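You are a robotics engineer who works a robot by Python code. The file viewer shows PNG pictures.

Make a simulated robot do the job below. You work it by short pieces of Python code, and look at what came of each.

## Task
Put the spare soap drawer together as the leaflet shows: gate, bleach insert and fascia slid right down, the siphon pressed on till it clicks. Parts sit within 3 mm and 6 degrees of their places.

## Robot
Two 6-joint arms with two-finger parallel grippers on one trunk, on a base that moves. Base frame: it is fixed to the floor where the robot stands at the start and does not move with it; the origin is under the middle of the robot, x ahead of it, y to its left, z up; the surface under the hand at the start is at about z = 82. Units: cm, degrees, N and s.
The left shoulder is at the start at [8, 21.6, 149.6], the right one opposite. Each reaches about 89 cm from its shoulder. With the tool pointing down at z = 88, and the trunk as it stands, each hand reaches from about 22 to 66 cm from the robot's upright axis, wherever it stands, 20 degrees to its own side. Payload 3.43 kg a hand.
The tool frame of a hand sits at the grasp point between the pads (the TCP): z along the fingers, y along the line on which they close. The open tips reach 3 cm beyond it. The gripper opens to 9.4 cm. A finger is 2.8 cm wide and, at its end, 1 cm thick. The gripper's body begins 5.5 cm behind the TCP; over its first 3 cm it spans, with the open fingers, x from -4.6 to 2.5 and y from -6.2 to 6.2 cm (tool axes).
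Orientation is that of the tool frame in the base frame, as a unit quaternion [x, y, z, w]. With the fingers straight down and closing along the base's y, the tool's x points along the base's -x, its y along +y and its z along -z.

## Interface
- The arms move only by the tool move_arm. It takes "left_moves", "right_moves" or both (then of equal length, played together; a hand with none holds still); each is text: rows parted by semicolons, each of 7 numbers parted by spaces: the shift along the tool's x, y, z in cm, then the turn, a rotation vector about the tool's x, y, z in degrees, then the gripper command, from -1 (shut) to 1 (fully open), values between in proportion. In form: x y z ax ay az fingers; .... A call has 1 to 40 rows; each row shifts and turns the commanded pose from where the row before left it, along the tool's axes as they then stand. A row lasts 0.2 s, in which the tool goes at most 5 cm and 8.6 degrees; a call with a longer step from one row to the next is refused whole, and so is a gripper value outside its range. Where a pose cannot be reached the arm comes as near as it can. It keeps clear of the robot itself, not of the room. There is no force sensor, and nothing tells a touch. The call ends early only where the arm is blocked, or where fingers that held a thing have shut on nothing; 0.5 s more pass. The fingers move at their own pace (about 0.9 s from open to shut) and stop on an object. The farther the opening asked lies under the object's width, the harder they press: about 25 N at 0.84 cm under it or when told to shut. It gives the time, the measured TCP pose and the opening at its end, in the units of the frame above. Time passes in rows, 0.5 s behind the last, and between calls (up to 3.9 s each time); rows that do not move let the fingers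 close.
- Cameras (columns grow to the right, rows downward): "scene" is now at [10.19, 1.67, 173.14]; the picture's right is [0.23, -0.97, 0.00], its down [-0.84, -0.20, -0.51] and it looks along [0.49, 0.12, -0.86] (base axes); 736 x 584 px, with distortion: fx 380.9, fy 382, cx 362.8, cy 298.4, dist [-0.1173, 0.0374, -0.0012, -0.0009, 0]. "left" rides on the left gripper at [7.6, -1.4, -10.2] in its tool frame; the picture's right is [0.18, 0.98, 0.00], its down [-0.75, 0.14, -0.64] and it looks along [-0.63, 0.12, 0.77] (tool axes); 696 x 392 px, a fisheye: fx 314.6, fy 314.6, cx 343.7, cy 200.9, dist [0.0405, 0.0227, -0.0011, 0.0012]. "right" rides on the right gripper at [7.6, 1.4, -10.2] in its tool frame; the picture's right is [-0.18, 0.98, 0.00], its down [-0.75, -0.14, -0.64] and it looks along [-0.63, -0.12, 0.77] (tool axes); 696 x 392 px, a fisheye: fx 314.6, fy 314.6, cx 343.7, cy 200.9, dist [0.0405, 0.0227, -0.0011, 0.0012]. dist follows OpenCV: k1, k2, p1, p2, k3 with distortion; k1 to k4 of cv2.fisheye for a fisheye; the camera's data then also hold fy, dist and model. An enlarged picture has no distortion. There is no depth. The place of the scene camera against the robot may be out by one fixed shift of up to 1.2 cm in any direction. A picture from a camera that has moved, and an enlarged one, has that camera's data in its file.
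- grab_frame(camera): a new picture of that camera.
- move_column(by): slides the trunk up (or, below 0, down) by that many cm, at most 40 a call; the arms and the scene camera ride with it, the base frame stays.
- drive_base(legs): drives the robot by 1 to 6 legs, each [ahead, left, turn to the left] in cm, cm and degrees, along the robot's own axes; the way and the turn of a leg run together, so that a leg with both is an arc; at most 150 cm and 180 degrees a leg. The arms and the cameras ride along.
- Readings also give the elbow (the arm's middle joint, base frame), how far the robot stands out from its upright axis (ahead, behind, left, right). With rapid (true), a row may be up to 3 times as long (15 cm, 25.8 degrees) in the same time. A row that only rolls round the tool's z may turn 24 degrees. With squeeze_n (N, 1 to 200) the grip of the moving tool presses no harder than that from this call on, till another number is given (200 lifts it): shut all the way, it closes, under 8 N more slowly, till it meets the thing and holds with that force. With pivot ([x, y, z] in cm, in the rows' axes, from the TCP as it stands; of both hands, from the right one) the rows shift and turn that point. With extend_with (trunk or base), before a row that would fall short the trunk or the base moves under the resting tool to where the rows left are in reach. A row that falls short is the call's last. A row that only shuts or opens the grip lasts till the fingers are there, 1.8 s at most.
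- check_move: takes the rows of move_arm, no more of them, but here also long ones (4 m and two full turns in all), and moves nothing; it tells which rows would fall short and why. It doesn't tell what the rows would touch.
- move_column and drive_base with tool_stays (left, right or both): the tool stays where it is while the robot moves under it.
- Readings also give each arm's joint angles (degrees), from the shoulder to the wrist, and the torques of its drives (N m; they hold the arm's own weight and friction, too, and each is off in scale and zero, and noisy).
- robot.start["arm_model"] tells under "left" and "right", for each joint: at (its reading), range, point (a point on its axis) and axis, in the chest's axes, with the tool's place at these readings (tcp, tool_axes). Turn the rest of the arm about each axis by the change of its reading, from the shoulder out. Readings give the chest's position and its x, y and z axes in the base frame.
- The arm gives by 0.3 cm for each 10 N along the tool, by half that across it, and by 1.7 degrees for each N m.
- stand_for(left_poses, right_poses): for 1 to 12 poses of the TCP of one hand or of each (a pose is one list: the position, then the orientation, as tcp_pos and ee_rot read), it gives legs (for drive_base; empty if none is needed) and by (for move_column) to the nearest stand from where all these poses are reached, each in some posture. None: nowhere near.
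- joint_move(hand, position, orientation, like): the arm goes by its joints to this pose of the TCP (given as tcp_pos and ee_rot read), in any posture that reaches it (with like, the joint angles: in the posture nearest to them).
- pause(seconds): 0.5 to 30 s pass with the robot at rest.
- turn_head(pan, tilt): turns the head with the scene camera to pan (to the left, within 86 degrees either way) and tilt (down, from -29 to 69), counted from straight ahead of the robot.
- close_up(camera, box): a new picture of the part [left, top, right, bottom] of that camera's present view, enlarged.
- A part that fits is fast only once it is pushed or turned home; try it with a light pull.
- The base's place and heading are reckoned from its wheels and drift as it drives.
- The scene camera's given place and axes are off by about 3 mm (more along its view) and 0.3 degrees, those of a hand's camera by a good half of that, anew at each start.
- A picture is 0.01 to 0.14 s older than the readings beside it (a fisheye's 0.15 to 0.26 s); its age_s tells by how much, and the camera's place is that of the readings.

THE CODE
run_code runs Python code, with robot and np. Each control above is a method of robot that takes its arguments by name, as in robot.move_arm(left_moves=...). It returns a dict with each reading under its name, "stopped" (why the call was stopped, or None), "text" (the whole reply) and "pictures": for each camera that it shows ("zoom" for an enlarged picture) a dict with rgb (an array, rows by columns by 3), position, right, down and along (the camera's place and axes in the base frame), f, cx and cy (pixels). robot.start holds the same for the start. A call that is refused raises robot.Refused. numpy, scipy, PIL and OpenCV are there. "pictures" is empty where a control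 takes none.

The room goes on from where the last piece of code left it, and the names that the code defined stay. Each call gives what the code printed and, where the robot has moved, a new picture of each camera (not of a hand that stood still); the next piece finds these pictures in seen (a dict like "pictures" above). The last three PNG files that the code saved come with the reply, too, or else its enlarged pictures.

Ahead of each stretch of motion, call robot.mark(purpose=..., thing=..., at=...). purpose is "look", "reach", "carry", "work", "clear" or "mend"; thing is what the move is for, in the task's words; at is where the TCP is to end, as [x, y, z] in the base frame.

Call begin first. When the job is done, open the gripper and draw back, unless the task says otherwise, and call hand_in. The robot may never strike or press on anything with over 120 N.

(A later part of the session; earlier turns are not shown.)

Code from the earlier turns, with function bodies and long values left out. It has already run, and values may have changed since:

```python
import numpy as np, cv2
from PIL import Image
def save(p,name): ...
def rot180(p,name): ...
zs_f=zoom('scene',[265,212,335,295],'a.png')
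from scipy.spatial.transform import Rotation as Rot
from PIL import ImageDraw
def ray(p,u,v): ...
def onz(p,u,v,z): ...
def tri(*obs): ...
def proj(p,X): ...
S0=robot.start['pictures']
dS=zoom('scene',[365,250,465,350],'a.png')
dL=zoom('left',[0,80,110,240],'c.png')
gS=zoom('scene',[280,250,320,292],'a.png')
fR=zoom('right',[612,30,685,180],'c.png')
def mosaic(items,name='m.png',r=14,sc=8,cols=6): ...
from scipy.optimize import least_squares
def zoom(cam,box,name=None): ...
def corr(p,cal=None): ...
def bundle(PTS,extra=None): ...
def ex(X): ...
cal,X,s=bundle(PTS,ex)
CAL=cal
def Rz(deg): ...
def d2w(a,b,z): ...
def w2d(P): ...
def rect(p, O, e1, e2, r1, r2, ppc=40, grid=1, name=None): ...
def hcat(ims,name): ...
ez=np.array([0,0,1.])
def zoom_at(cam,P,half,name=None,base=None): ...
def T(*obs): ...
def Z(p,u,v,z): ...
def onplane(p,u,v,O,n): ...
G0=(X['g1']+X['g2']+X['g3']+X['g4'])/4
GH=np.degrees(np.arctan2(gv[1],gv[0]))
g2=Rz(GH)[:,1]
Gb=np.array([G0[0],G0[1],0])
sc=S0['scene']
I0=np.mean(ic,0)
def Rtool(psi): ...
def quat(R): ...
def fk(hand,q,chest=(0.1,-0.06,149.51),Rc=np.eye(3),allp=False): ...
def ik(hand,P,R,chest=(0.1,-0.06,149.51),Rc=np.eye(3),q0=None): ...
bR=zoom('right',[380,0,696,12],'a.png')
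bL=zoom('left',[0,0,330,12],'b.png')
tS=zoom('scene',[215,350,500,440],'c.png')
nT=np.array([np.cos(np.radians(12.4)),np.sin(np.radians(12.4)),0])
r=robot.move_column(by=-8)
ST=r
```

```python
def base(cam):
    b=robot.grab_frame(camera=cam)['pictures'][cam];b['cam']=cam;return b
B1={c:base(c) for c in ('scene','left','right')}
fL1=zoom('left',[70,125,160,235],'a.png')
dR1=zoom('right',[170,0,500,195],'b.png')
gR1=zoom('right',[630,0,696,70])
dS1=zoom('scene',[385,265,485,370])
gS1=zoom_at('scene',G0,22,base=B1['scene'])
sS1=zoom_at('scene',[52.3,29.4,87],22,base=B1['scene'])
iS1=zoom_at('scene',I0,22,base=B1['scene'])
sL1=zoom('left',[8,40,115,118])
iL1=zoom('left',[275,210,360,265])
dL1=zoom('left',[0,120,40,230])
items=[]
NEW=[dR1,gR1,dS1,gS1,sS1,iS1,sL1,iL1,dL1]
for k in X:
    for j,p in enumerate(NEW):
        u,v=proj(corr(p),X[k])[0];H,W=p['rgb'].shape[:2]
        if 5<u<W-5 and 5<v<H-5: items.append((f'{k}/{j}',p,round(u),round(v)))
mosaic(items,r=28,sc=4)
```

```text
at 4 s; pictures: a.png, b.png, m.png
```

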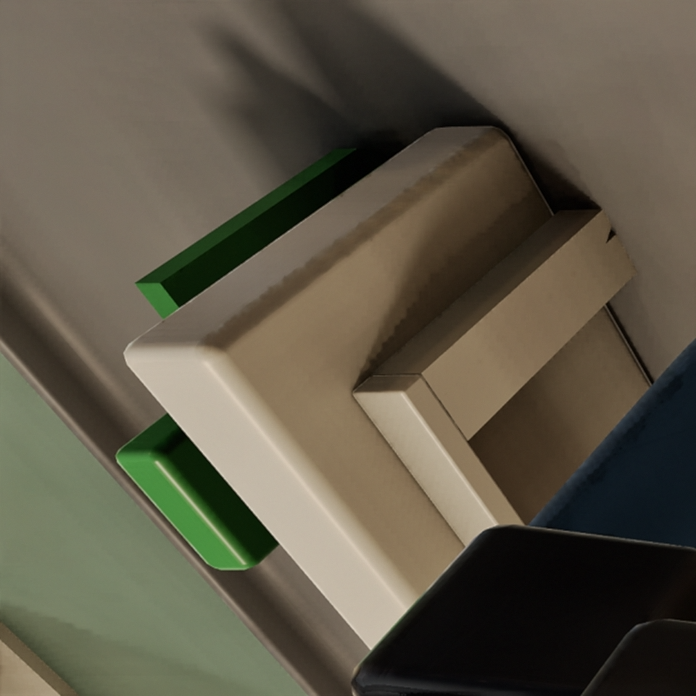

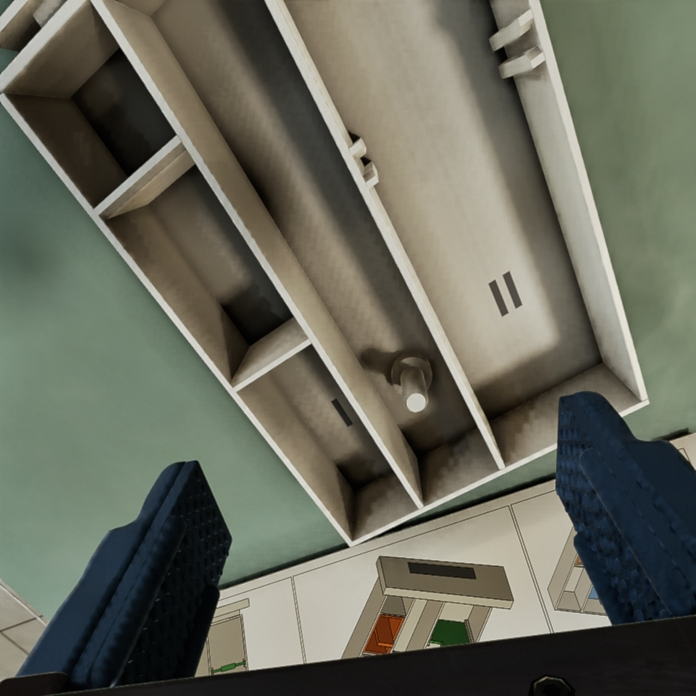

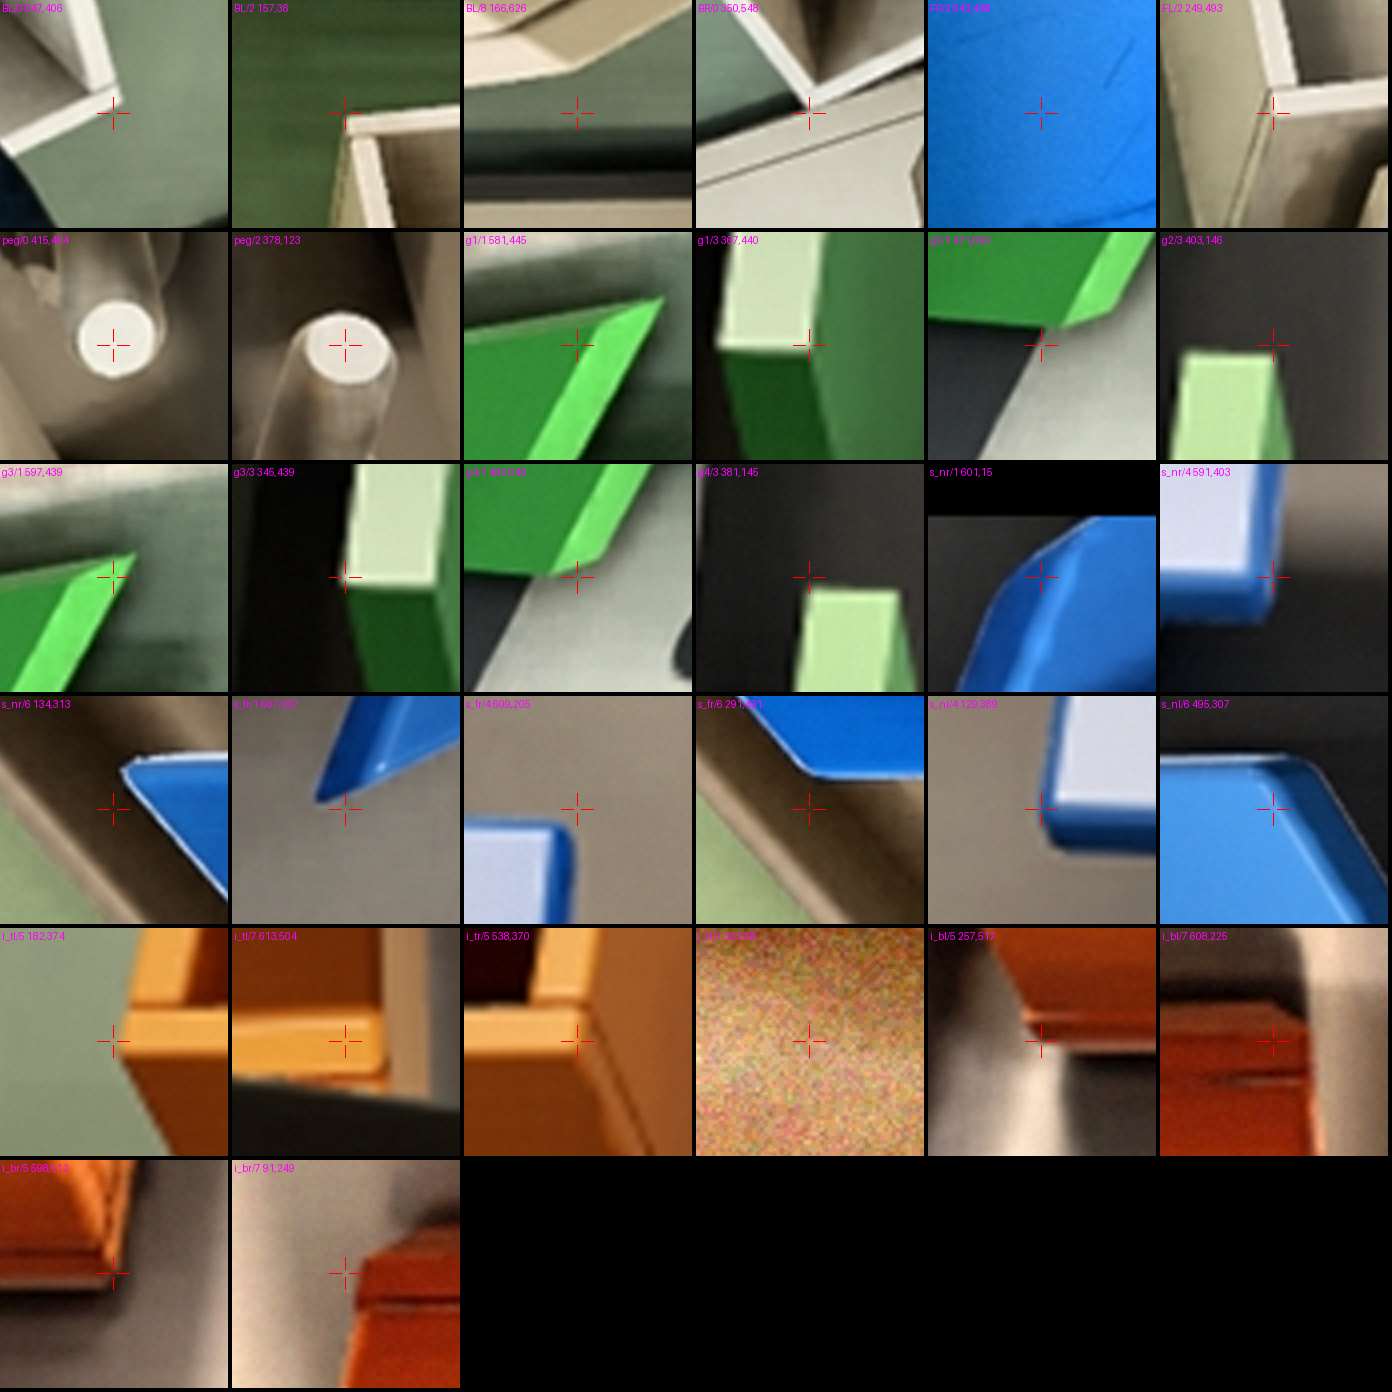

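```python
ADJ={}
def vkey(p): return (p['cam'],)+tuple(np.round(p['position'],2))+tuple(np.round(p['along'],3))
def corr(p,cal=None,adj=None):
    c=(cal or CAL)[p['cam']]+(ADJ if adj is None else adj).get(vkey(p),0)
    A=np.stack([p['right'],p['down'],p['along']],1)
    U,_,Vt=np.linalg.svd(A);A=U@Vt
    B=A@Rot.from_rotvec(np.radians(c[3:])).as_matrix()
    q=dict(p);q['position']=np.array(p['position'])+A@c[:3];q['right'],q['down'],q['along']=B.T
    return q
def locate(obs,sp=0.15,sr=0.15,so=0.02):
    # obs: (world point, picture, u, v) of one view -> per-view correction
    k=vkey(obs[0][1])
    def f(x):
        r=[]
        for P,p,u,v in obs:
            o,d=ray(corr(p,adj={k:x}),u,v);e=np.array(P)-o;r+=list((e-d*(e@d))/so)
        return np.r_[r,x[:3]/sp,x[3:]/sr]
    s=least_squares(f,np.zeros(6));ADJ[k]=s.x
    p=obs[0][1];Pm=np.mean([o[0] for o in obs],0)
    a=corr(p,adj={});b=corr(p)
    A=np.stack([a['right'],a['down'],a['along']],1);Bm=np.stack([b['right'],b['down'],b['along']],1)
    shift=a['position']+A@Bm.T@(Pm-b['position'])-Pm
    print(k[0],'adj',s.x,'res',np.linalg.norm(s.fun[:-6].reshape(-1,3),axis=1)*so,'things seem shifted by',shift)
locate([(X['BL'],dR1,649,403),(X['BR'],dR1,349.7,547.3),(X['peg'],dR1,415.7,402.4),(X['g1'],gR1,586.5,439.3),(X['g2'],gR1,426,650.7),(X['g3'],gR1,603,433),(X['g4'],gR1,439,645)])
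locate([(X['BL'],dS1,157,37),(X['FL'],dS1,248.7,493.5),(X['peg'],dS1,378.6,123.8),(X['g1'],gS1,367,441.7),(X['g2'],gS1,403.5,148.3),(X['g3'],gS1,344.3,440.5),(X['g4'],gS1,381,147.5),(X['s_nl'],sS1,128.5,391),(X['s_fr'],sS1,608,208),(X['i_tl'],iS1,183.5,377),(X['i_tr'],iS1,538,373)])
locate([(X['BL'],dL1,165.7,615),(X['s_nr'],sL1,135.5,302),(X['s_fr'],sL1,291.5,593),(X['s_nl'],sL1,495,295),(X['i_tl'],iL1,622,497.5),(X['g1'],fL1,135.5,283),(X['g3'],fL1,160,282)])
def onplane(p,u,v,O,n):
    o,d=ray(corr(p),u,v);return o+d*((np.array(O)-o)@n)/(d@n)
fS1=zoom('scene',[275,220,335,308],'a.png')
fR1=zoom('right',[635,20,696,175],'b.png')
```

```text
right adj [-1.31 -1.15  0.18 -2.44  2.58  1.64] res [0.13 0.05 0.03 0.42 0.5  0.45 0.48] things seem shifted by [-0.07  0.06 -0.41]
scene adj [ 0.08  0.06 -0.02  0.06 -0.05  0.01] res [0.01 0.02 0.02 0.   0.01 0.02 0.01 0.   0.01 0.01 0.01] things seem shifted by [-0.02  0.   -0.05]
left adj [-0.4  -0.98 -0.2  -1.8   0.47 -0.01] res [0.36 0.55 2.22 0.49 0.05 0.42 0.43] things seem shifted by [0.1  0.23 0.25]
at 4 s; pictures: a.png, b.png
```

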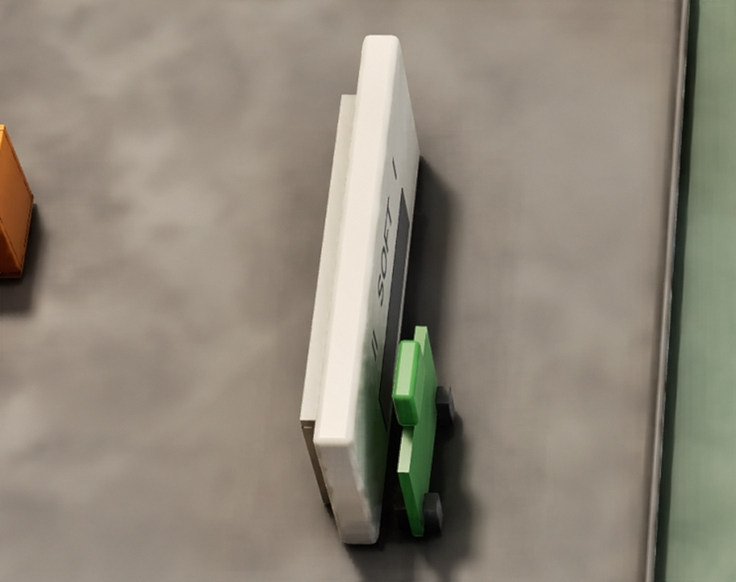

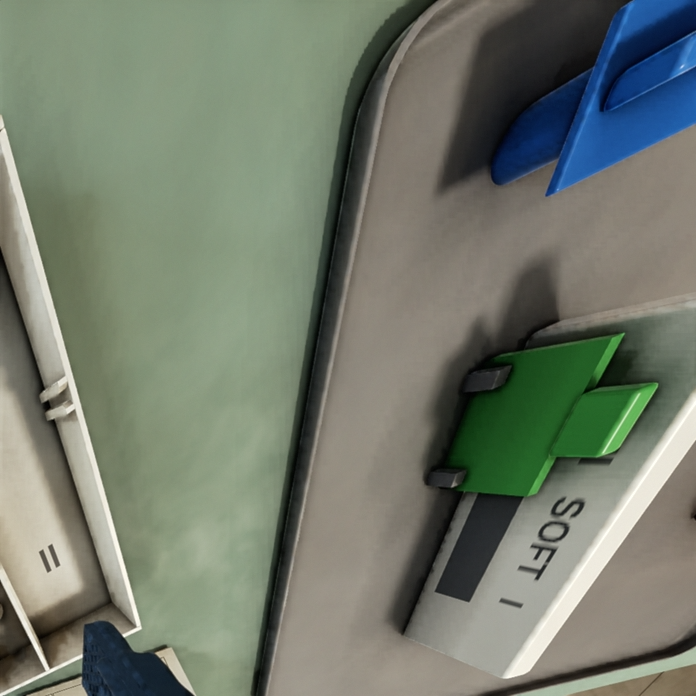

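```python
IT={l:(p,u,v) for l,p,u,v in items};print([(l,u,v) for l,p,u,v in items])
def ob(l,du,dv): 
    p,u,v=IT[l];return (X[l.split('/')[0]],p,u+du,v+dv)
locate([ob('BL/0',2,-3),ob('BR/0',-.3,-.7),ob('peg/0',.7,-1.6),ob('g1/1',5.5,-5.7),ob('g2/1',5,-4.3),ob('g3/1',6,-6),ob('g4/1',6,-4.3)])
locate([ob('BL/8',-.3,-11),ob('s_nr/6',1.5,-11),ob('s_fr/6',.5,-8),ob('s_nl/6',0,-12),ob('i_tl/7',9,-6.5),(X['g1'],fL1,135.5,283),(X['g3'],fL1,160,282)])
# fascia frame
pn=T((gS,277,330),(fR,497,159),(fL1,121,353),(fS1,353,444));pb=T((gS,207,328),(fR,555,136),(fL1,220,349),(fS1,313,443));pf=T((zs_f,375,55),(fR,238,672),(fS1,399,35))
print(pn,pb,pf)
cn=T((gS,187,289),(fL1,408,391),(fS1,301,419));print('cap near outer',cn)
cf=Z(fS1,341.5,95,cn[0][2]);cf2=Z(zs_f,320,112,cn[0][2]);print('cap far',cf,cf2)
fv=(cf+cf2)/2-cn[0];FH=np.degrees(np.arctan2(fv[1],fv[0]));print(FH,np.linalg.norm(fv))
f1=Rz(FH)[:,0];f2=Rz(FH)[:,1]
F0=((cf+cf2)/2+cn[0])/2;F0[2]=0   # centre of the cap's rear face
def w2f(P): return Rz(FH).T@(np.array(P)-F0)
print([w2f(x[0]) for x in (pn,pb,pf,cn)])
hcat([rect(fL1,F0,-f1,ez,(3,11),(82,91),ppc=70),rect(fL1,F0+f1*w2f(cn[0])[0],-f2,ez,(-2,4),(82,91),ppc=70)],'m.png')
hcat([rect(p,F0+ez*z,-f2,f1,(-2,4),(-11,11),ppc=50) for p,z in ((fS1,90.3),(fR,90.3),(fL1,90.3),(fS1,cn[0][2]))],'n.png')
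```

```text
[('BL/0', 647, 406), ('BL/2', 157, 36), ('BL/8', 166, 626), ('BR/0', 350, 548), ('FR/2', 643, 448), ('FL/2', 249, 493), ('peg/0', 415, 404), ('peg/2', 378, 123), ('g1/1', 581, 445), ('g1/3', 367, 440), ('g2/1', 471, 650), ('g2/3', 403, 146), ('g3/1', 597, 439), ('g3/3', 345, 439), ('g4/1', 483, 646), ('g4/3', 381, 145), ('s_nr/1', 601, 15), ('s_nr/4', 591, 403), ('s_nr/6', 134, 313), ('s_fr/1', 507, 257), ('s_fr/4', 609, 205), ('s_fr/6', 291, 491), ('s_nl/4', 129, 389), ('s_nl/6', 495, 307), ('i_tl/5', 182, 374), ('i_tl/7', 613, 504), ('i_tr/5', 538, 370), ('i_tr/7', 33, 528), ('i_bl/5', 257, 517), ('i_bl/7', 608, 225), ('i_br/5', 598, 512), ('i_br/7', 91, 249)]
right adj [-0.01  0.09  0.13  0.07 -0.01  0.04] res [0.02 0.02 0.02 0.02 0.01 0.01 0.02] things seem shifted by [-0.13  0.03  0.04]
left adj [-0.05  0.15  0.15  0.09 -0.12 -0.15] res [0.01 0.02 0.02 0.03 0.   0.03 0.02] things seem shifted by [-0.22  0.07 -0.04]
(array([59.33, 32.42, 90.24]), [0.05, 0.05, 0.04, 0.07]) (array([59.09, 33.77, 90.14]), [0.01, 0.02, 0.03, 0.01]) (array([77.55, 36.37, 90.35]), [0.02, 0.03, 0.02])
cap near outer (array([60.7 , 34.98, 88.76]), [0.02, 0.01, 0.03])
cap far [75.41 38.26 88.76] [75.4  38.27 88.76]
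12.622308025774615 15.068266333778817
[array([-9.44, -2.2 , 90.24]), array([-9.37, -0.82, 90.14]), array([ 9.22, -2.32, 90.35]), array([-7.53,  0.  , 88.76])]
at 4 s; pictures: m.png, n.png
```

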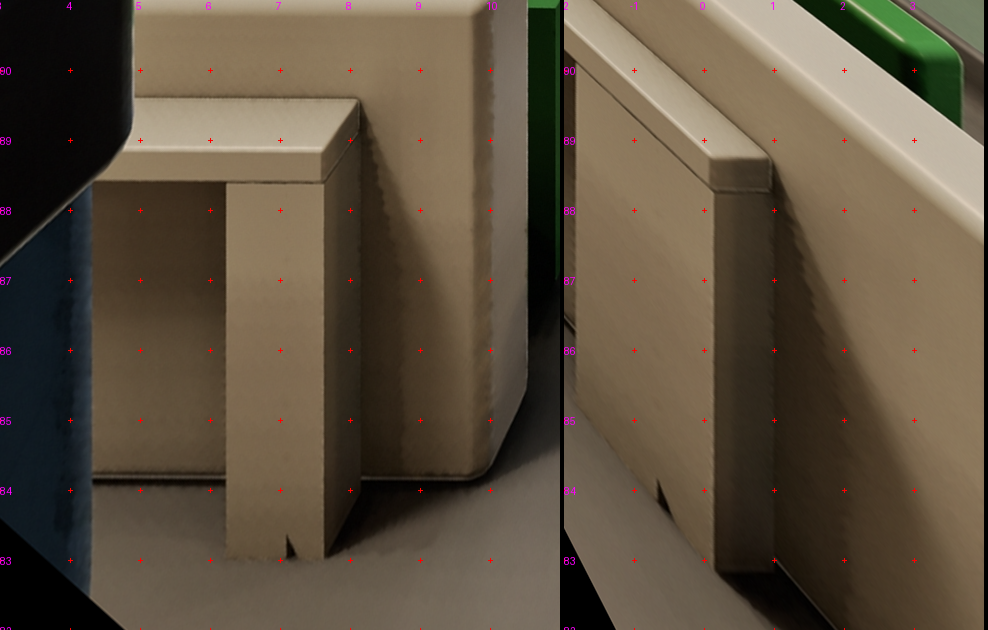

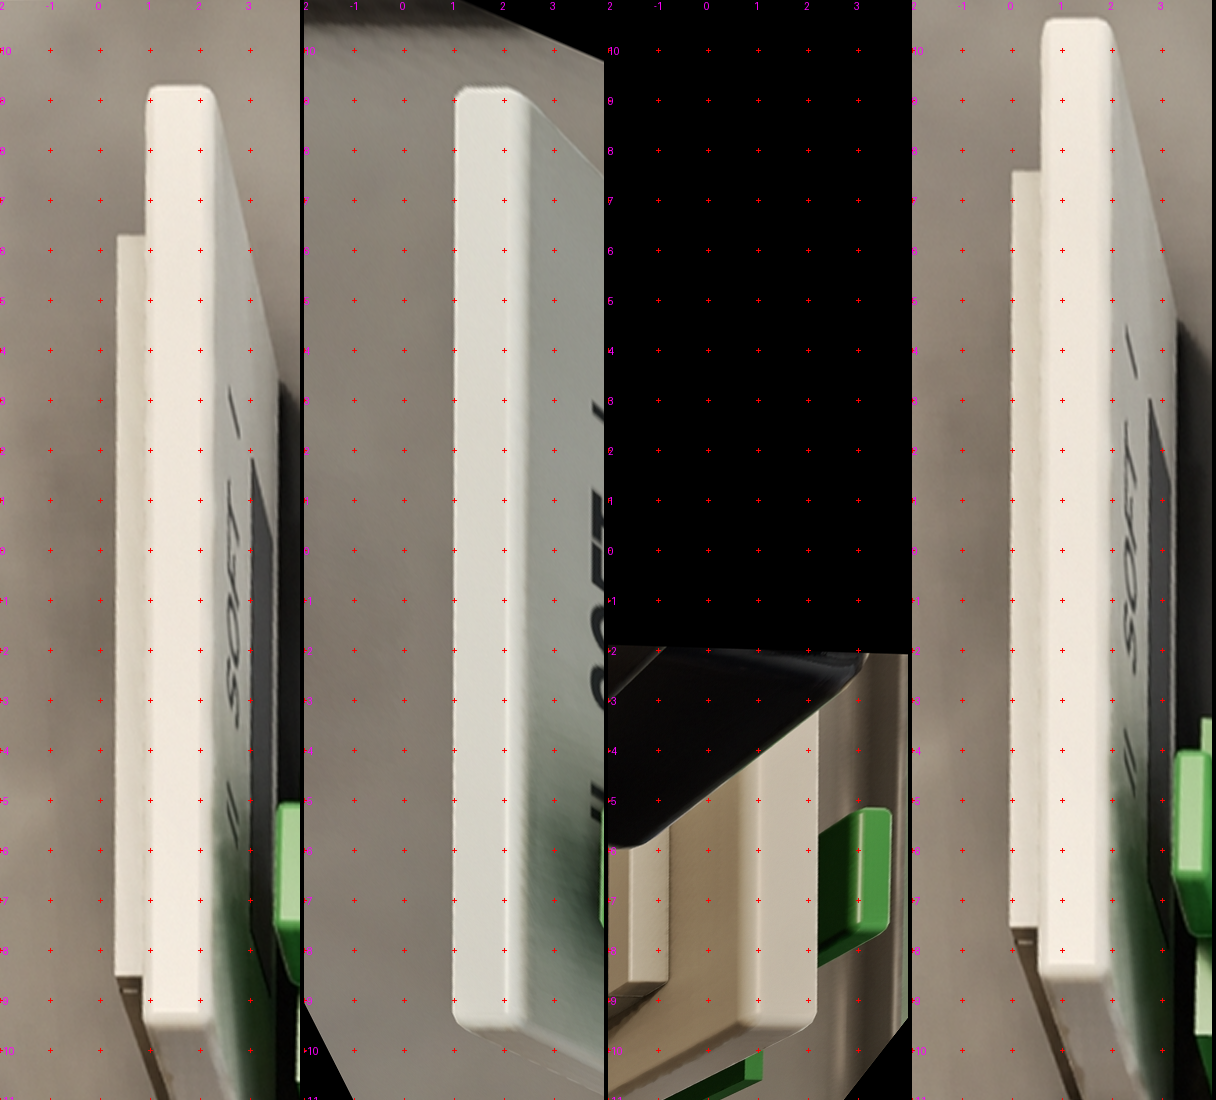

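```python
from scipy.interpolate import PchipInterpolator
SH=np.array([-0.13,0.04,0.0])
CMD={'left':[np.array([50.9,53.3,97.07]),Rtool(0.1),1.0],'right':[np.array([65.68,0.0,100.88]),Rtool(0.1),1.0]}
def gw(w): return float(np.clip(w/4.7-1,-1,1))
def psi_of(R): return np.degrees(np.arctan2(-R[1,0],-R[0,0]))
def smooth(hand,wps,n,g=None,ease=True):
    # wps: (position, psi, share of the time); returns poses
    P0,Rc,g0=CMD[hand];ts=[0]+[w[2] for w in wps]
    V=np.array([np.r_[P0,psi_of(Rc)]]+[np.r_[w[0],w[1]] for w in wps])
    tilt=Rtool(psi_of(Rc)).T@Rc
    I=PchipInterpolator(ts,V);v=np.ones(n)
    if ease and n>4: v[0]=v[-1]=.4;v[1]=v[-2]=.8
    t=np.cumsum(v)/v.sum()*ts[-1];g=g0 if g is None else g
    return [(x[:3],Rtool(x[3])@tilt,g) for x in I(t)]
def torows(hand,poses):
    P,R,_=CMD[hand];rows=[]
    for p,r,g in poses:
        d=R.T@(np.array(p)-P);a=np.degrees(Rot.from_matrix(R.T@r).as_rotvec());rows.append(np.r_[d,a,g]);P,R=np.array(p),r
    return np.array(rows)
def txt(rows): return '; '.join(' '.join(f'{x:.4f}' for x in r) for r in rows)
LOG=[]
def go(left=None,right=None,check=False,**kw):
    global ST
    a={}
    for h,ps in (('left',left),('right',right)):
        if ps:
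            rows=torows(h,ps);a[h+'_moves']=txt(rows)
            if check: print(h,len(rows),'max step',np.linalg.norm(rows[:,:3],axis=1).max().round(2),np.linalg.norm(rows[:,3:6],axis=1).max().round(2))
    if check: print(robot.check_move(**a)['text']);return
    ST=robot.move_arm(**a,**kw)
    for h,ps in (('left',left),('right',right)):
        if ps:
            CMD[h]=[np.array(ps[-1][0],float),ps[-1][1],ps[-1][2]]
            Rm=Rot.from_quat(ST[h+'_ee_rot']).as_matrix();e=np.array(ST[h+'_tcp_pos'])-CMD[h][0]
            LOG.append((h,CMD[h][0].copy(),e))
            print(h,'cmd',CMD[h][0],round(psi_of(CMD[h][1]),2),'err',e,'rot err',np.degrees(Rot.from_matrix(Rm@CMD[h][1].T).as_rotvec()),'grip',ST[h+'_grip_width'],'q',ST[h+'_joint angles'],'tau',ST[h+'_joint torques'])
    print('stopped',ST['stopped'],'chest',ST['chest position'],'t',ST['time'])
def camat(hand,P,R):
    b=S0[hand];Rt=Rot.from_quat(robot.start[hand+'_ee_rot']).as_matrix();M=R@Rt.T
    q=dict(b);q['position']=P+M@(b['position']-np.array(robot.start[hand+'_tcp_pos']))
    for k in ('right','down','along'): q[k]=M@b[k]
    return q
key={'FL':X['FL'],'FR':X['FR'],'BL':X['BL'],'BR':X['BR'],'peg':X['peg'],'s1':d2w(7.95,7.6,88.2),'s2':d2w(7.95,1.2,88.2),'tab':d2w(7.95,4.4,96),'sip':d2w(16.9,-1.2,94),'fa':d2w(-2,-9,88),'fb':d2w(-2,9,95),'ins':d2w(8,-5.6,94)}
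ims=[]
for a,b,z,ps in ((8,-24,99,20),(4,-24,99,35),(12,-25,100,45),(9,-22,101,105)):
    c=camat('right',d2w(a,b,z),Rtool(ps));im=Image.fromarray(S0['right']['rgb']);d=ImageDraw.Draw(im)
    for k,P in key.items():
        u,v=proj(c,P)[0];d.ellipse([u-3,v-3,u+3,v+3],fill=(255,0,0));d.text((u+4,v),k,fill=(255,255,0))
    ims.append(im);print(d2w(a,b,z),w2d(c['position']),ik('right',d2w(a,b,z),Rtool(ps),(8,6,141.5)))
hcat(ims[:2],'a.png');hcat(ims[2:],'b.png')
```

```text
[ 68.23 -22.93  99.  ] [  0.46 -22.71 109.29] (array([   8.01,   30.63,    0.  ,   79.18,   -0.  , -109.81,  -28.01]), np.float64(1.0083461961404045e-10))
[ 64.48 -24.32  99.  ] [ -3.62 -24.71 109.29] (array([  10.21,   25.04,    0.  ,   88.43,   -0.  , -113.47,  -45.22]), np.float64(4.68416123377627e-14))
[ 72.33 -22.48 100.  ] [  4.62 -27.02 110.29] (array([   6.98,   38.03,    0.  ,   68.05,   -0.  , -106.09,  -51.98]), np.float64(5.1735045750236286e-14))
[ 68.48 -20.71 101.  ] [  7.06 -29.4  111.29] (array([   5.58,   31.45,    0.  ,   81.48,   -0.  , -112.94, -110.58]), np.float64(2.2828718673091902e-11))
at 4 s; pictures: a.png, b.png
```

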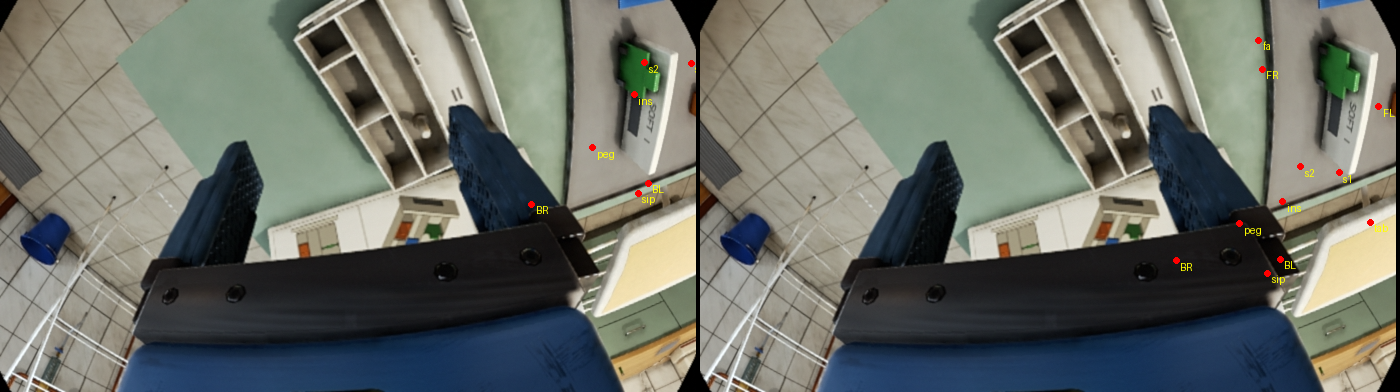

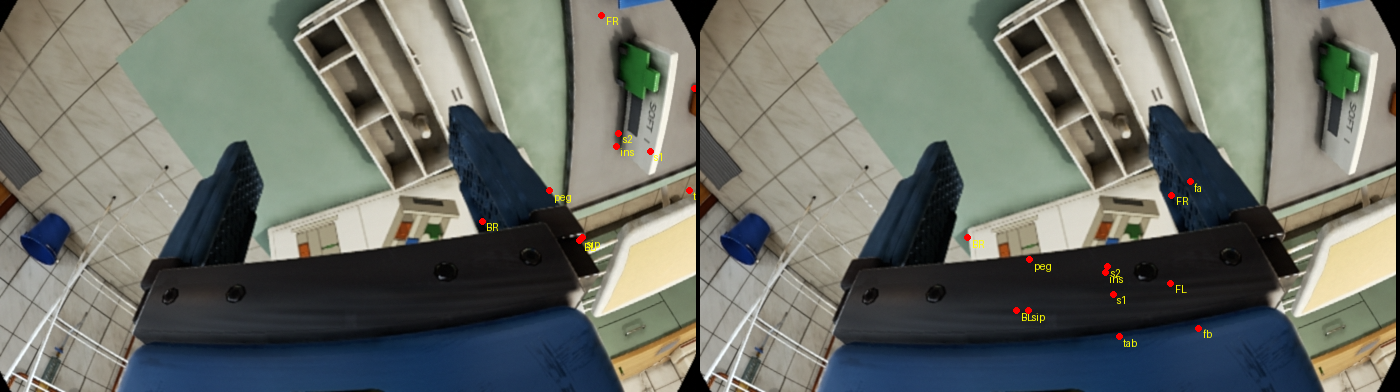

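```python
def Rx(d): return Rot.from_euler('x',d,degrees=True).as_matrix()
def Ry(d): return Rot.from_euler('y',d,degrees=True).as_matrix()
ims=[]
for a,b,z,R in ((6,-24.5,100.3,Rtool(26)),(6,-23.5,100.3,Rtool(24)@Rx(-8)),(7,-19,104,Rtool(100)@Ry(-30)),(9,-20,103,Rtool(75)@Ry(-28)@Rx(-12))):
    c=camat('right',d2w(a,b,z),R);im=Image.fromarray(S0['right']['rgb']);d=ImageDraw.Draw(im)
    for k,P in key.items():
        u,v=proj(c,P)[0];d.ellipse([u-3,v-3,u+3,v+3],fill=(255,0,0));d.text((u+4,v),k,fill=(255,255,0))
    ims.append(im);print(d2w(a,b,z),w2d(c['position']),ik('right',d2w(a,b,z),R,(8,6,141.5)))
hcat(ims[:2],'a.png');hcat(ims[2:],'b.png')
```

```text
[ 66.53 -24.09 100.3 ] [ -1.64 -24.01 110.59] (array([   9.56,   28.75,    0.  ,   84.75,   -0.  , -113.51,  -35.56]), np.float64(6.163013090900816e-11))
[ 66.18 -23.15 100.3 ] [ -1.52 -24.18 110.67] (array([  11.17,   30.74,    0.  ,   79.99,    7.23, -115.  ,  -32.34]), np.float64(0.71971717878201))
[ 65.56 -18.59 104.  ] [  3.68 -30.27 109.14] (array([  13.42,   34.08,    0.  ,   72.55,   31.  , -115.  , -101.85]), np.float64(3.7001453846697605))
[ 67.78 -18.83 103.  ] [  3.09 -29.93 108.58] (array([  13.78,   36.25,    0.  ,   69.74,   30.98, -115.  ,  -80.56]), np.float64(1.4851025566857385))
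at 4 s; pictures: a.png, b.png
```

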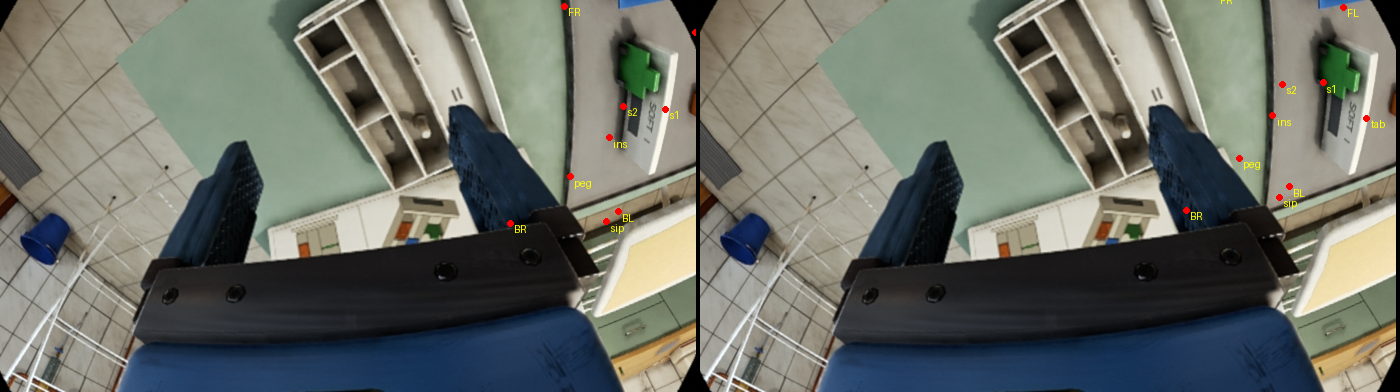

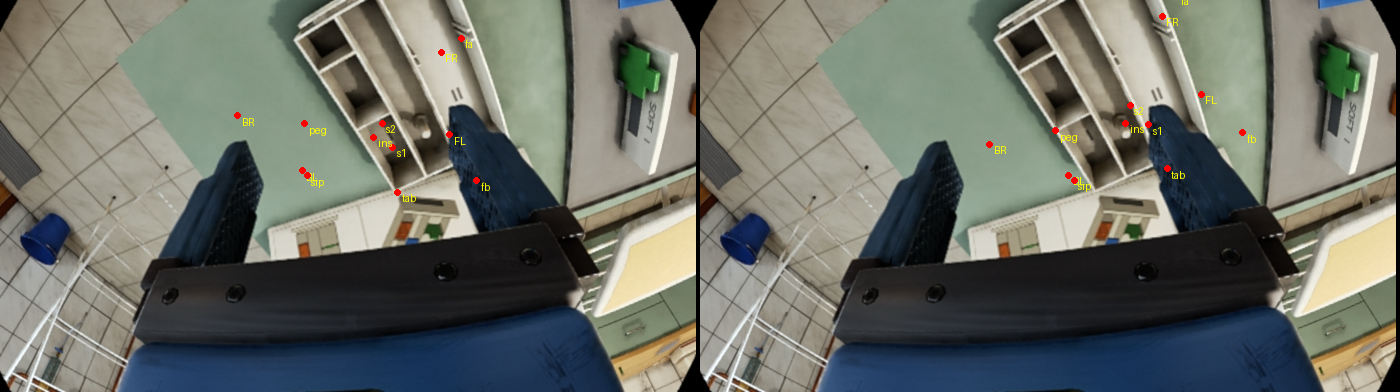

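```python
from scipy.spatial.transform import Slerp
def line(hand,P,R,n,g=None,start=None):
    P0,Rc,g0=start or CMD[hand];v=np.ones(n)
    if n>4: v[0]=v[-1]=.4;v[1]=v[-2]=.8
    t=np.clip(np.cumsum(v)/v.sum(),0,1);R=Rc if R is None else R;S=Slerp([0,1],Rot.from_matrix([Rc,R]))
    return [(P0+(np.array(P)-P0)*s,S(s).as_matrix(),g0 if g is None else g) for s in t]
Gg=Gb+SH-0.45*g2
L=smooth('left',[(Gg+np.array([-2.0,3.5,96.2]),85,.8),(Gg+ez*94.4,GH+90,1)],15,g=gw(4.4))
Rr=line('right',d2w(6.5,-23.5,99.6),Rtool(26)@Rx(-8),15)
go(L,Rr,check=True)
robot.mark(purpose='reach',thing='gate',at=list(map(float,Gg+ez*91.35)))
go(L,Rr)
```

```text
left 15 max step 2.22 8.83
right 15 max step 1.72 2.02
every row is in reach
Traceback (most recent call last):
  File "code24", line 12, in <module>
    go(L,Rr)
    ~~^^^^^^
  File "code22", line 30, in go
    ST=robot.move_arm(**a,**kw)
Refused: row 3 steps farther than a row can; nothing moved
at 4 s; pictures: scene
```

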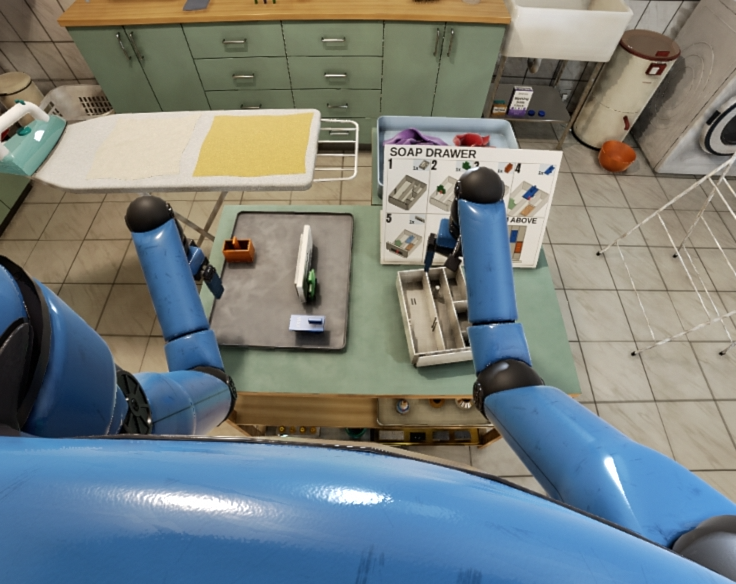

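```python
L=smooth('left',[(Gg+np.array([-2.0,3.5,96.2]),85,.8),(Gg+ez*94.4,GH+90,1)],16,g=gw(4.4))
Rr=line('right',d2w(6.5,-23.5,99.6),Rtool(26)@Rx(-8),16)
robot.mark(purpose='reach',thing='gate',at=list(map(float,Gg+ez*91.35)))
go(L,Rr)
```

```text
left cmd [62.96 31.19 94.4 ] 101.46 err [-0.11  0.   -0.07] rot err [0.   0.   0.14] grip 4.39 q [4.2, 19.7, 0.0, 88.1, 0.0, -107.8, 97.2] tau [0.04, 15.71, -0.22, 7.3, 0.05, -0.06, 0.07]
right cmd [ 66.65 -22.98  99.6 ] 26.0 err [ 0.01 -0.01 -0.04] rot err [-0.    0.02  0.18] grip 9.41 q [11.0, 31.0, 0.0, 79.1, 7.0, -114.9, -34.5] tau [-0.26, 16.67, -0.23, 5.27, -0.02, -0.07, 0.22]
stopped None chest [7.95, 6.04, 141.46] t 7.3
at 7 s; pictures: scene, right, left
```

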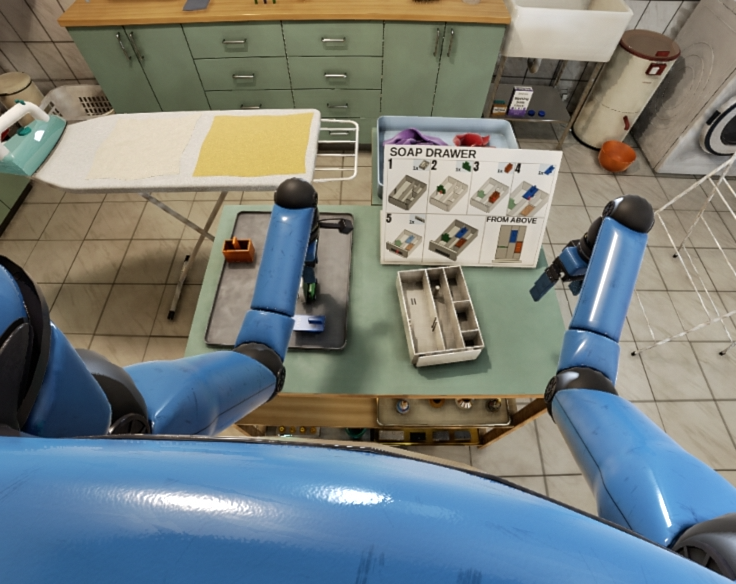

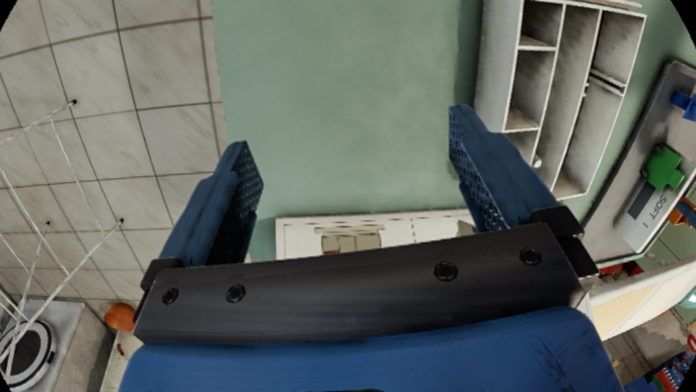

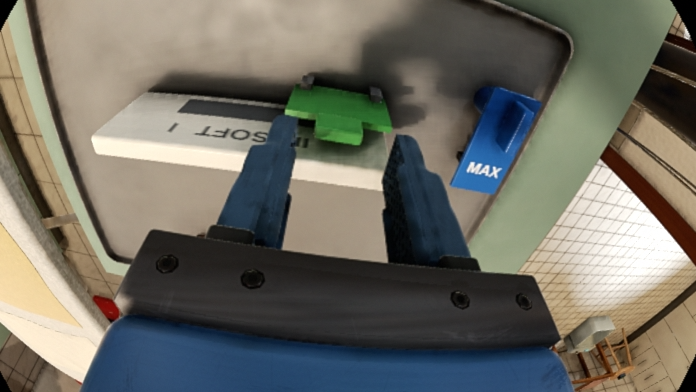

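```python
lf=zoom('scene',[378,142,565,270],'a.png')
gL2=zoom('left',[255,65,435,215])
sL2=zoom('left',[440,80,550,200])
gS2=zoom('scene',[285,250,335,310])
hcat([Image.fromarray(p['rgb']) for p in (gL2,gS2)],'b.png')
lf2=zoom('scene',[480,212,550,266]);lf3=zoom('scene',[470,160,560,215])
hcat([Image.fromarray(p['rgb']) for p in (sL2,lf2)],'c.png')
for k in ('g1','g2','g3','g4'): print(k,proj(corr(gL2),X[k]),proj(corr(gS2),X[k]))
for k in ('s_nr','s_fr','s_nl'): print(k,proj(corr(sL2),X[k]))
```

```text
g1 [[529.98 330.57]] [[377.85 400.13]]
g2 [[135.   261.63]] [[404.04 185.15]]
g3 [[523.   352.21]] [[361.69 399.61]]
g4 [[132.77 285.94]] [[387.83 184.51]]
s_nr [[636.6  166.63]]
s_fr [[345.72 109.79]]
s_nl [[296.53 669.37]]
at 7 s; pictures: a.png, b.png, c.png
```

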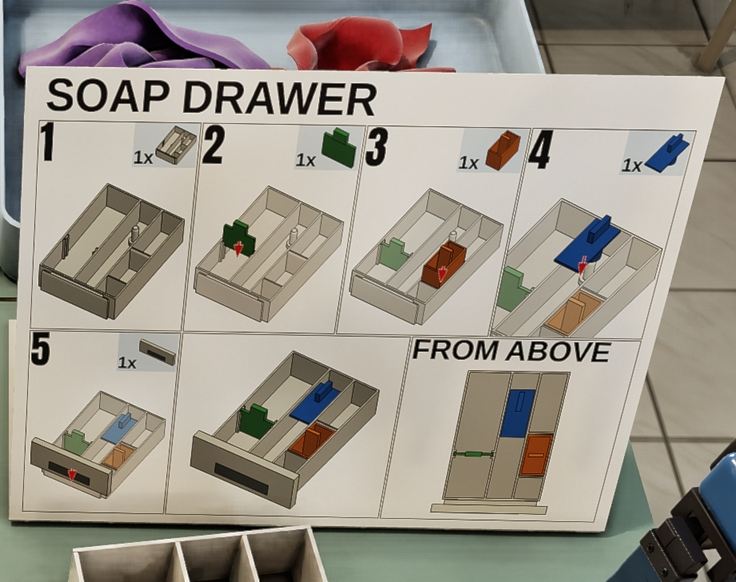

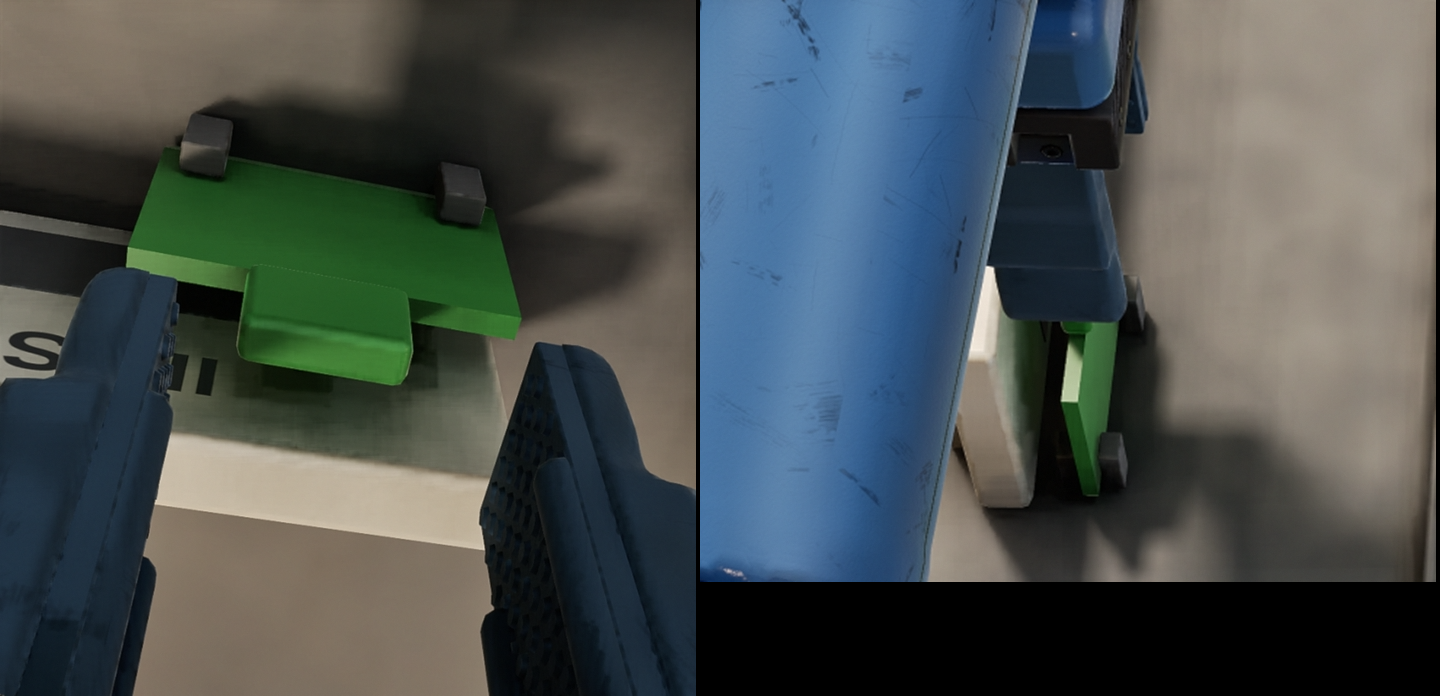

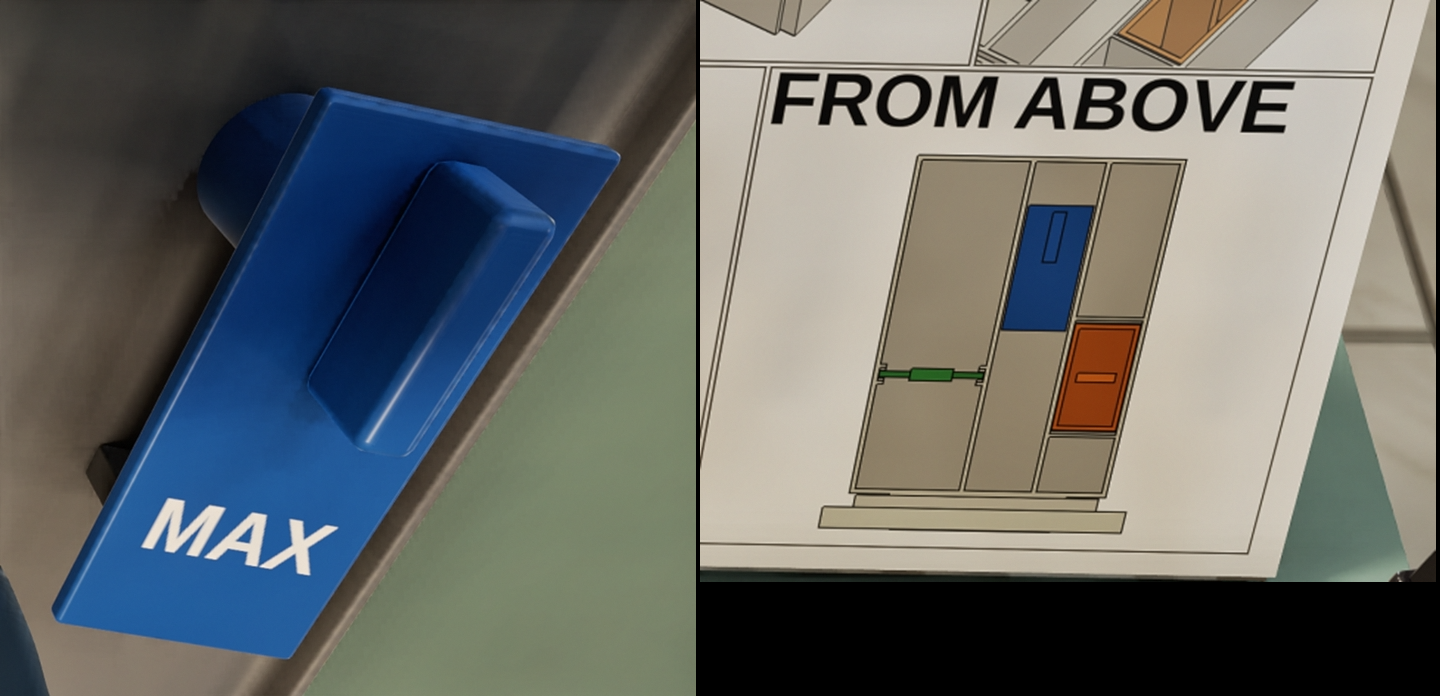

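```python
locate([(X['g1'],gL2,521,319),(X['g2'],gL2,127,249),(X['g3'],gL2,514,340),(X['s_nr'],sL2,623,152),(X['s_fr'],sL2,331,94),(X['s_nl'],sL2,290,660)])
def tool_true(p,hand='left',st=None):
    st=st or ST
    a=corr(p,adj={});b=corr(p)
    A=np.stack([a['right'],a['down'],a['along']],1);Bm=np.stack([b['right'],b['down'],b['along']],1);M=Bm@A.T
    P=b['position']+M@(np.array(st[hand+'_tcp_pos'])-a['position']);R=M@Rot.from_quat(st[hand+'_ee_rot']).as_matrix()
    return P,R
P,R=tool_true(gL2);print(P,psi_of(R),'in gate frame',Rz(GH).T@(P-Gb),'cmd-true',CMD['left'][0]-P)
Rm=Rot.from_quat(ST['left_ee_rot']).as_matrix();print('cam in tool',Rm.T@(gL2['position']-np.array(ST['left_tcp_pos'])))
# symmetric finger points (seam on the near side of the tips)
for u,v in ((150,273),(563,345),(173,278),(538,343)): print(R.T@(onplane(gL2,u,v,P+R[:,2]*3,R[:,2])-P))
for u,v in ((538,343),(480,522)): print('pad corners',R.T@(onplane(gL2,u,v,P+R[:,2]*3,R[:,2])-P))
# near finger's outer face in the scene picture
for u,v in ((300,300),(428,305),(365,320),(290,262),(417,262)): 
    x=onplane(gS2,u,v,P+R[:,1]*3.1,R[:,1]);print('scene',R.T@(x-P),Rz(GH).T@(x-Gb))
gR2=zoom('right',[640,130,696,200]);dR2=zoom('right',[470,0,660,205])
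for k in ('FL','FR','BL','peg'): print(k,proj(corr(dR2),X[k]))
for k in ('g1','g2'): print(k,proj(corr(gR2),X[k]))
hcat([Image.fromarray(p['rgb']) for p in (dR2,gR2)],'a.png')
```

```text
left adj [ 0.16  0.24 -0.01  0.15 -0.07 -0.04] res [0.   0.01 0.02 0.01 0.02 0.04] things seem shifted by [ 0.18 -0.07 -0.13]
[62.66 31.27 94.47] 101.59661114078658 in gate frame [-0.4  -0.24 94.47] cmd-true [ 0.3  -0.09 -0.07]
cam in tool [  7.64  -1.55 -10.26]
[ 1.32 -2.85  3.  ]
[1.3  2.53 3.  ]
[ 1.31 -2.56  3.  ]
[1.27 2.2  3.  ]
pad corners [1.27 2.2  3.  ]
pad corners [-1.69  2.21  3.  ]
scene [-1.26  3.1   1.59] [-3.5   1.01 92.87]
scene [1.72 3.1  1.67] [-3.49 -1.97 92.8 ]
scene [0.16 3.1  2.39] [-3.49 -0.41 92.07]
scene [-1.26  3.1  -0.01] [-3.5   1.02 94.47]
scene [ 1.67  3.1  -0.14] [-3.49 -1.92 94.61]
FL [[603.18 128.04]]
FR [[164.42 177.17]]
BL [[284.49 628.34]]
peg [[152.   568.34]]
g1 [[449.44 327.26]]
g2 [[196.59 547.59]]
at 7 s; pictures: a.png
```

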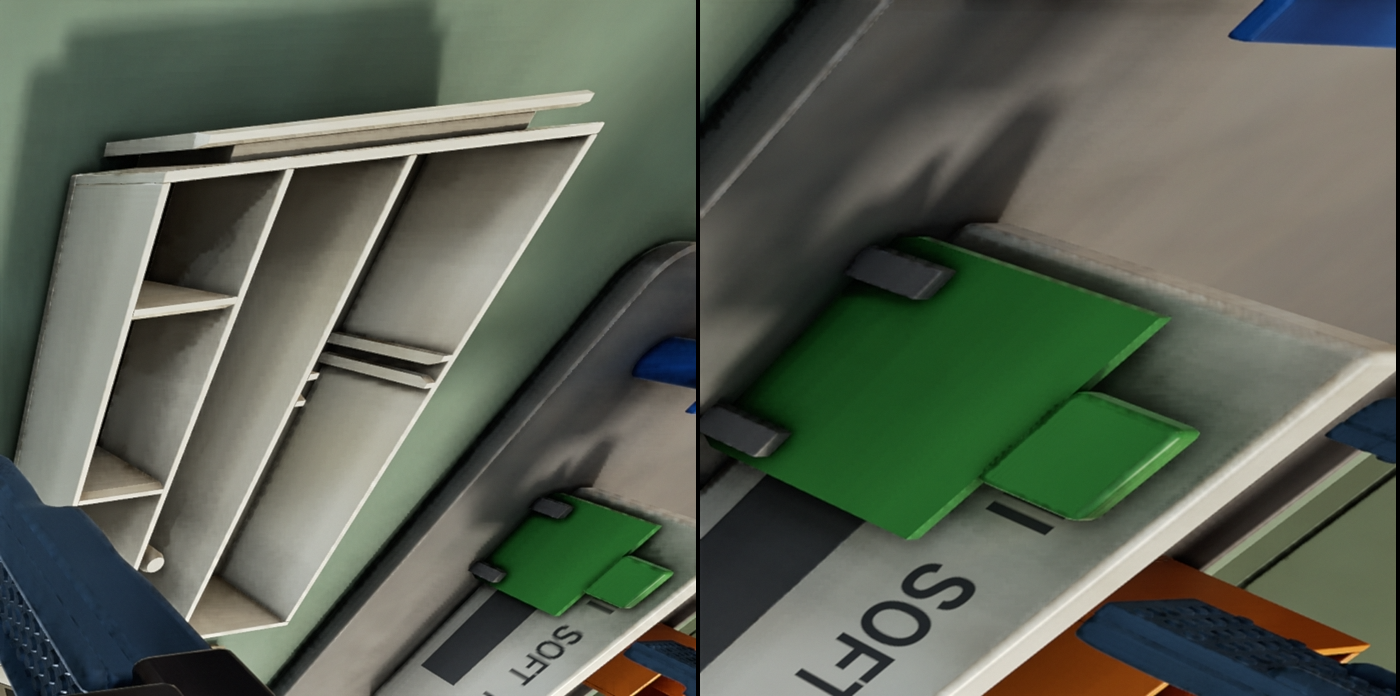

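```python
RO=[(X['FL'],dR2,604.5,122.5),(X['FR'],dR2,166,172),(X['BL'],dR2,287,626),(X['peg'],dR2,154.5,565),(X['g1'],gR2,457,315),(X['g2'],gR2,208,539)]
locate(RO)
tR=zoom('right',[655,165,696,235]);tL=zoom('left',[255,100,435,200])
cr=corr(tR)
im=Image.fromarray(tR['rgb']);d=ImageDraw.Draw(im)
for y in (-2.2,2.2,-3.2,3.2):
    for x in (-1.4,1.4):
        u,v=proj(cr,P+R@np.array([x,y,3]))[0];d.ellipse([u-2,v-2,u+2,v+2],fill=(255,0,0) if x>0 else (255,255,0))
im.save('a.png')
hcat([rect(p,P+R[:,0]*1.4,-R[:,1],-R[:,2],(-5,5),(-6,2),ppc=70) for p in (tR,gL2)],'b.png')
```

```text
right adj [-0.06  0.15  0.02  0.13 -0.09  0.19] res [0.02 0.01 0.04 0.03 0.04 0.04] things seem shifted by [-0.2   0.04 -0.07]
at 7 s; pictures: a.png, b.png
```

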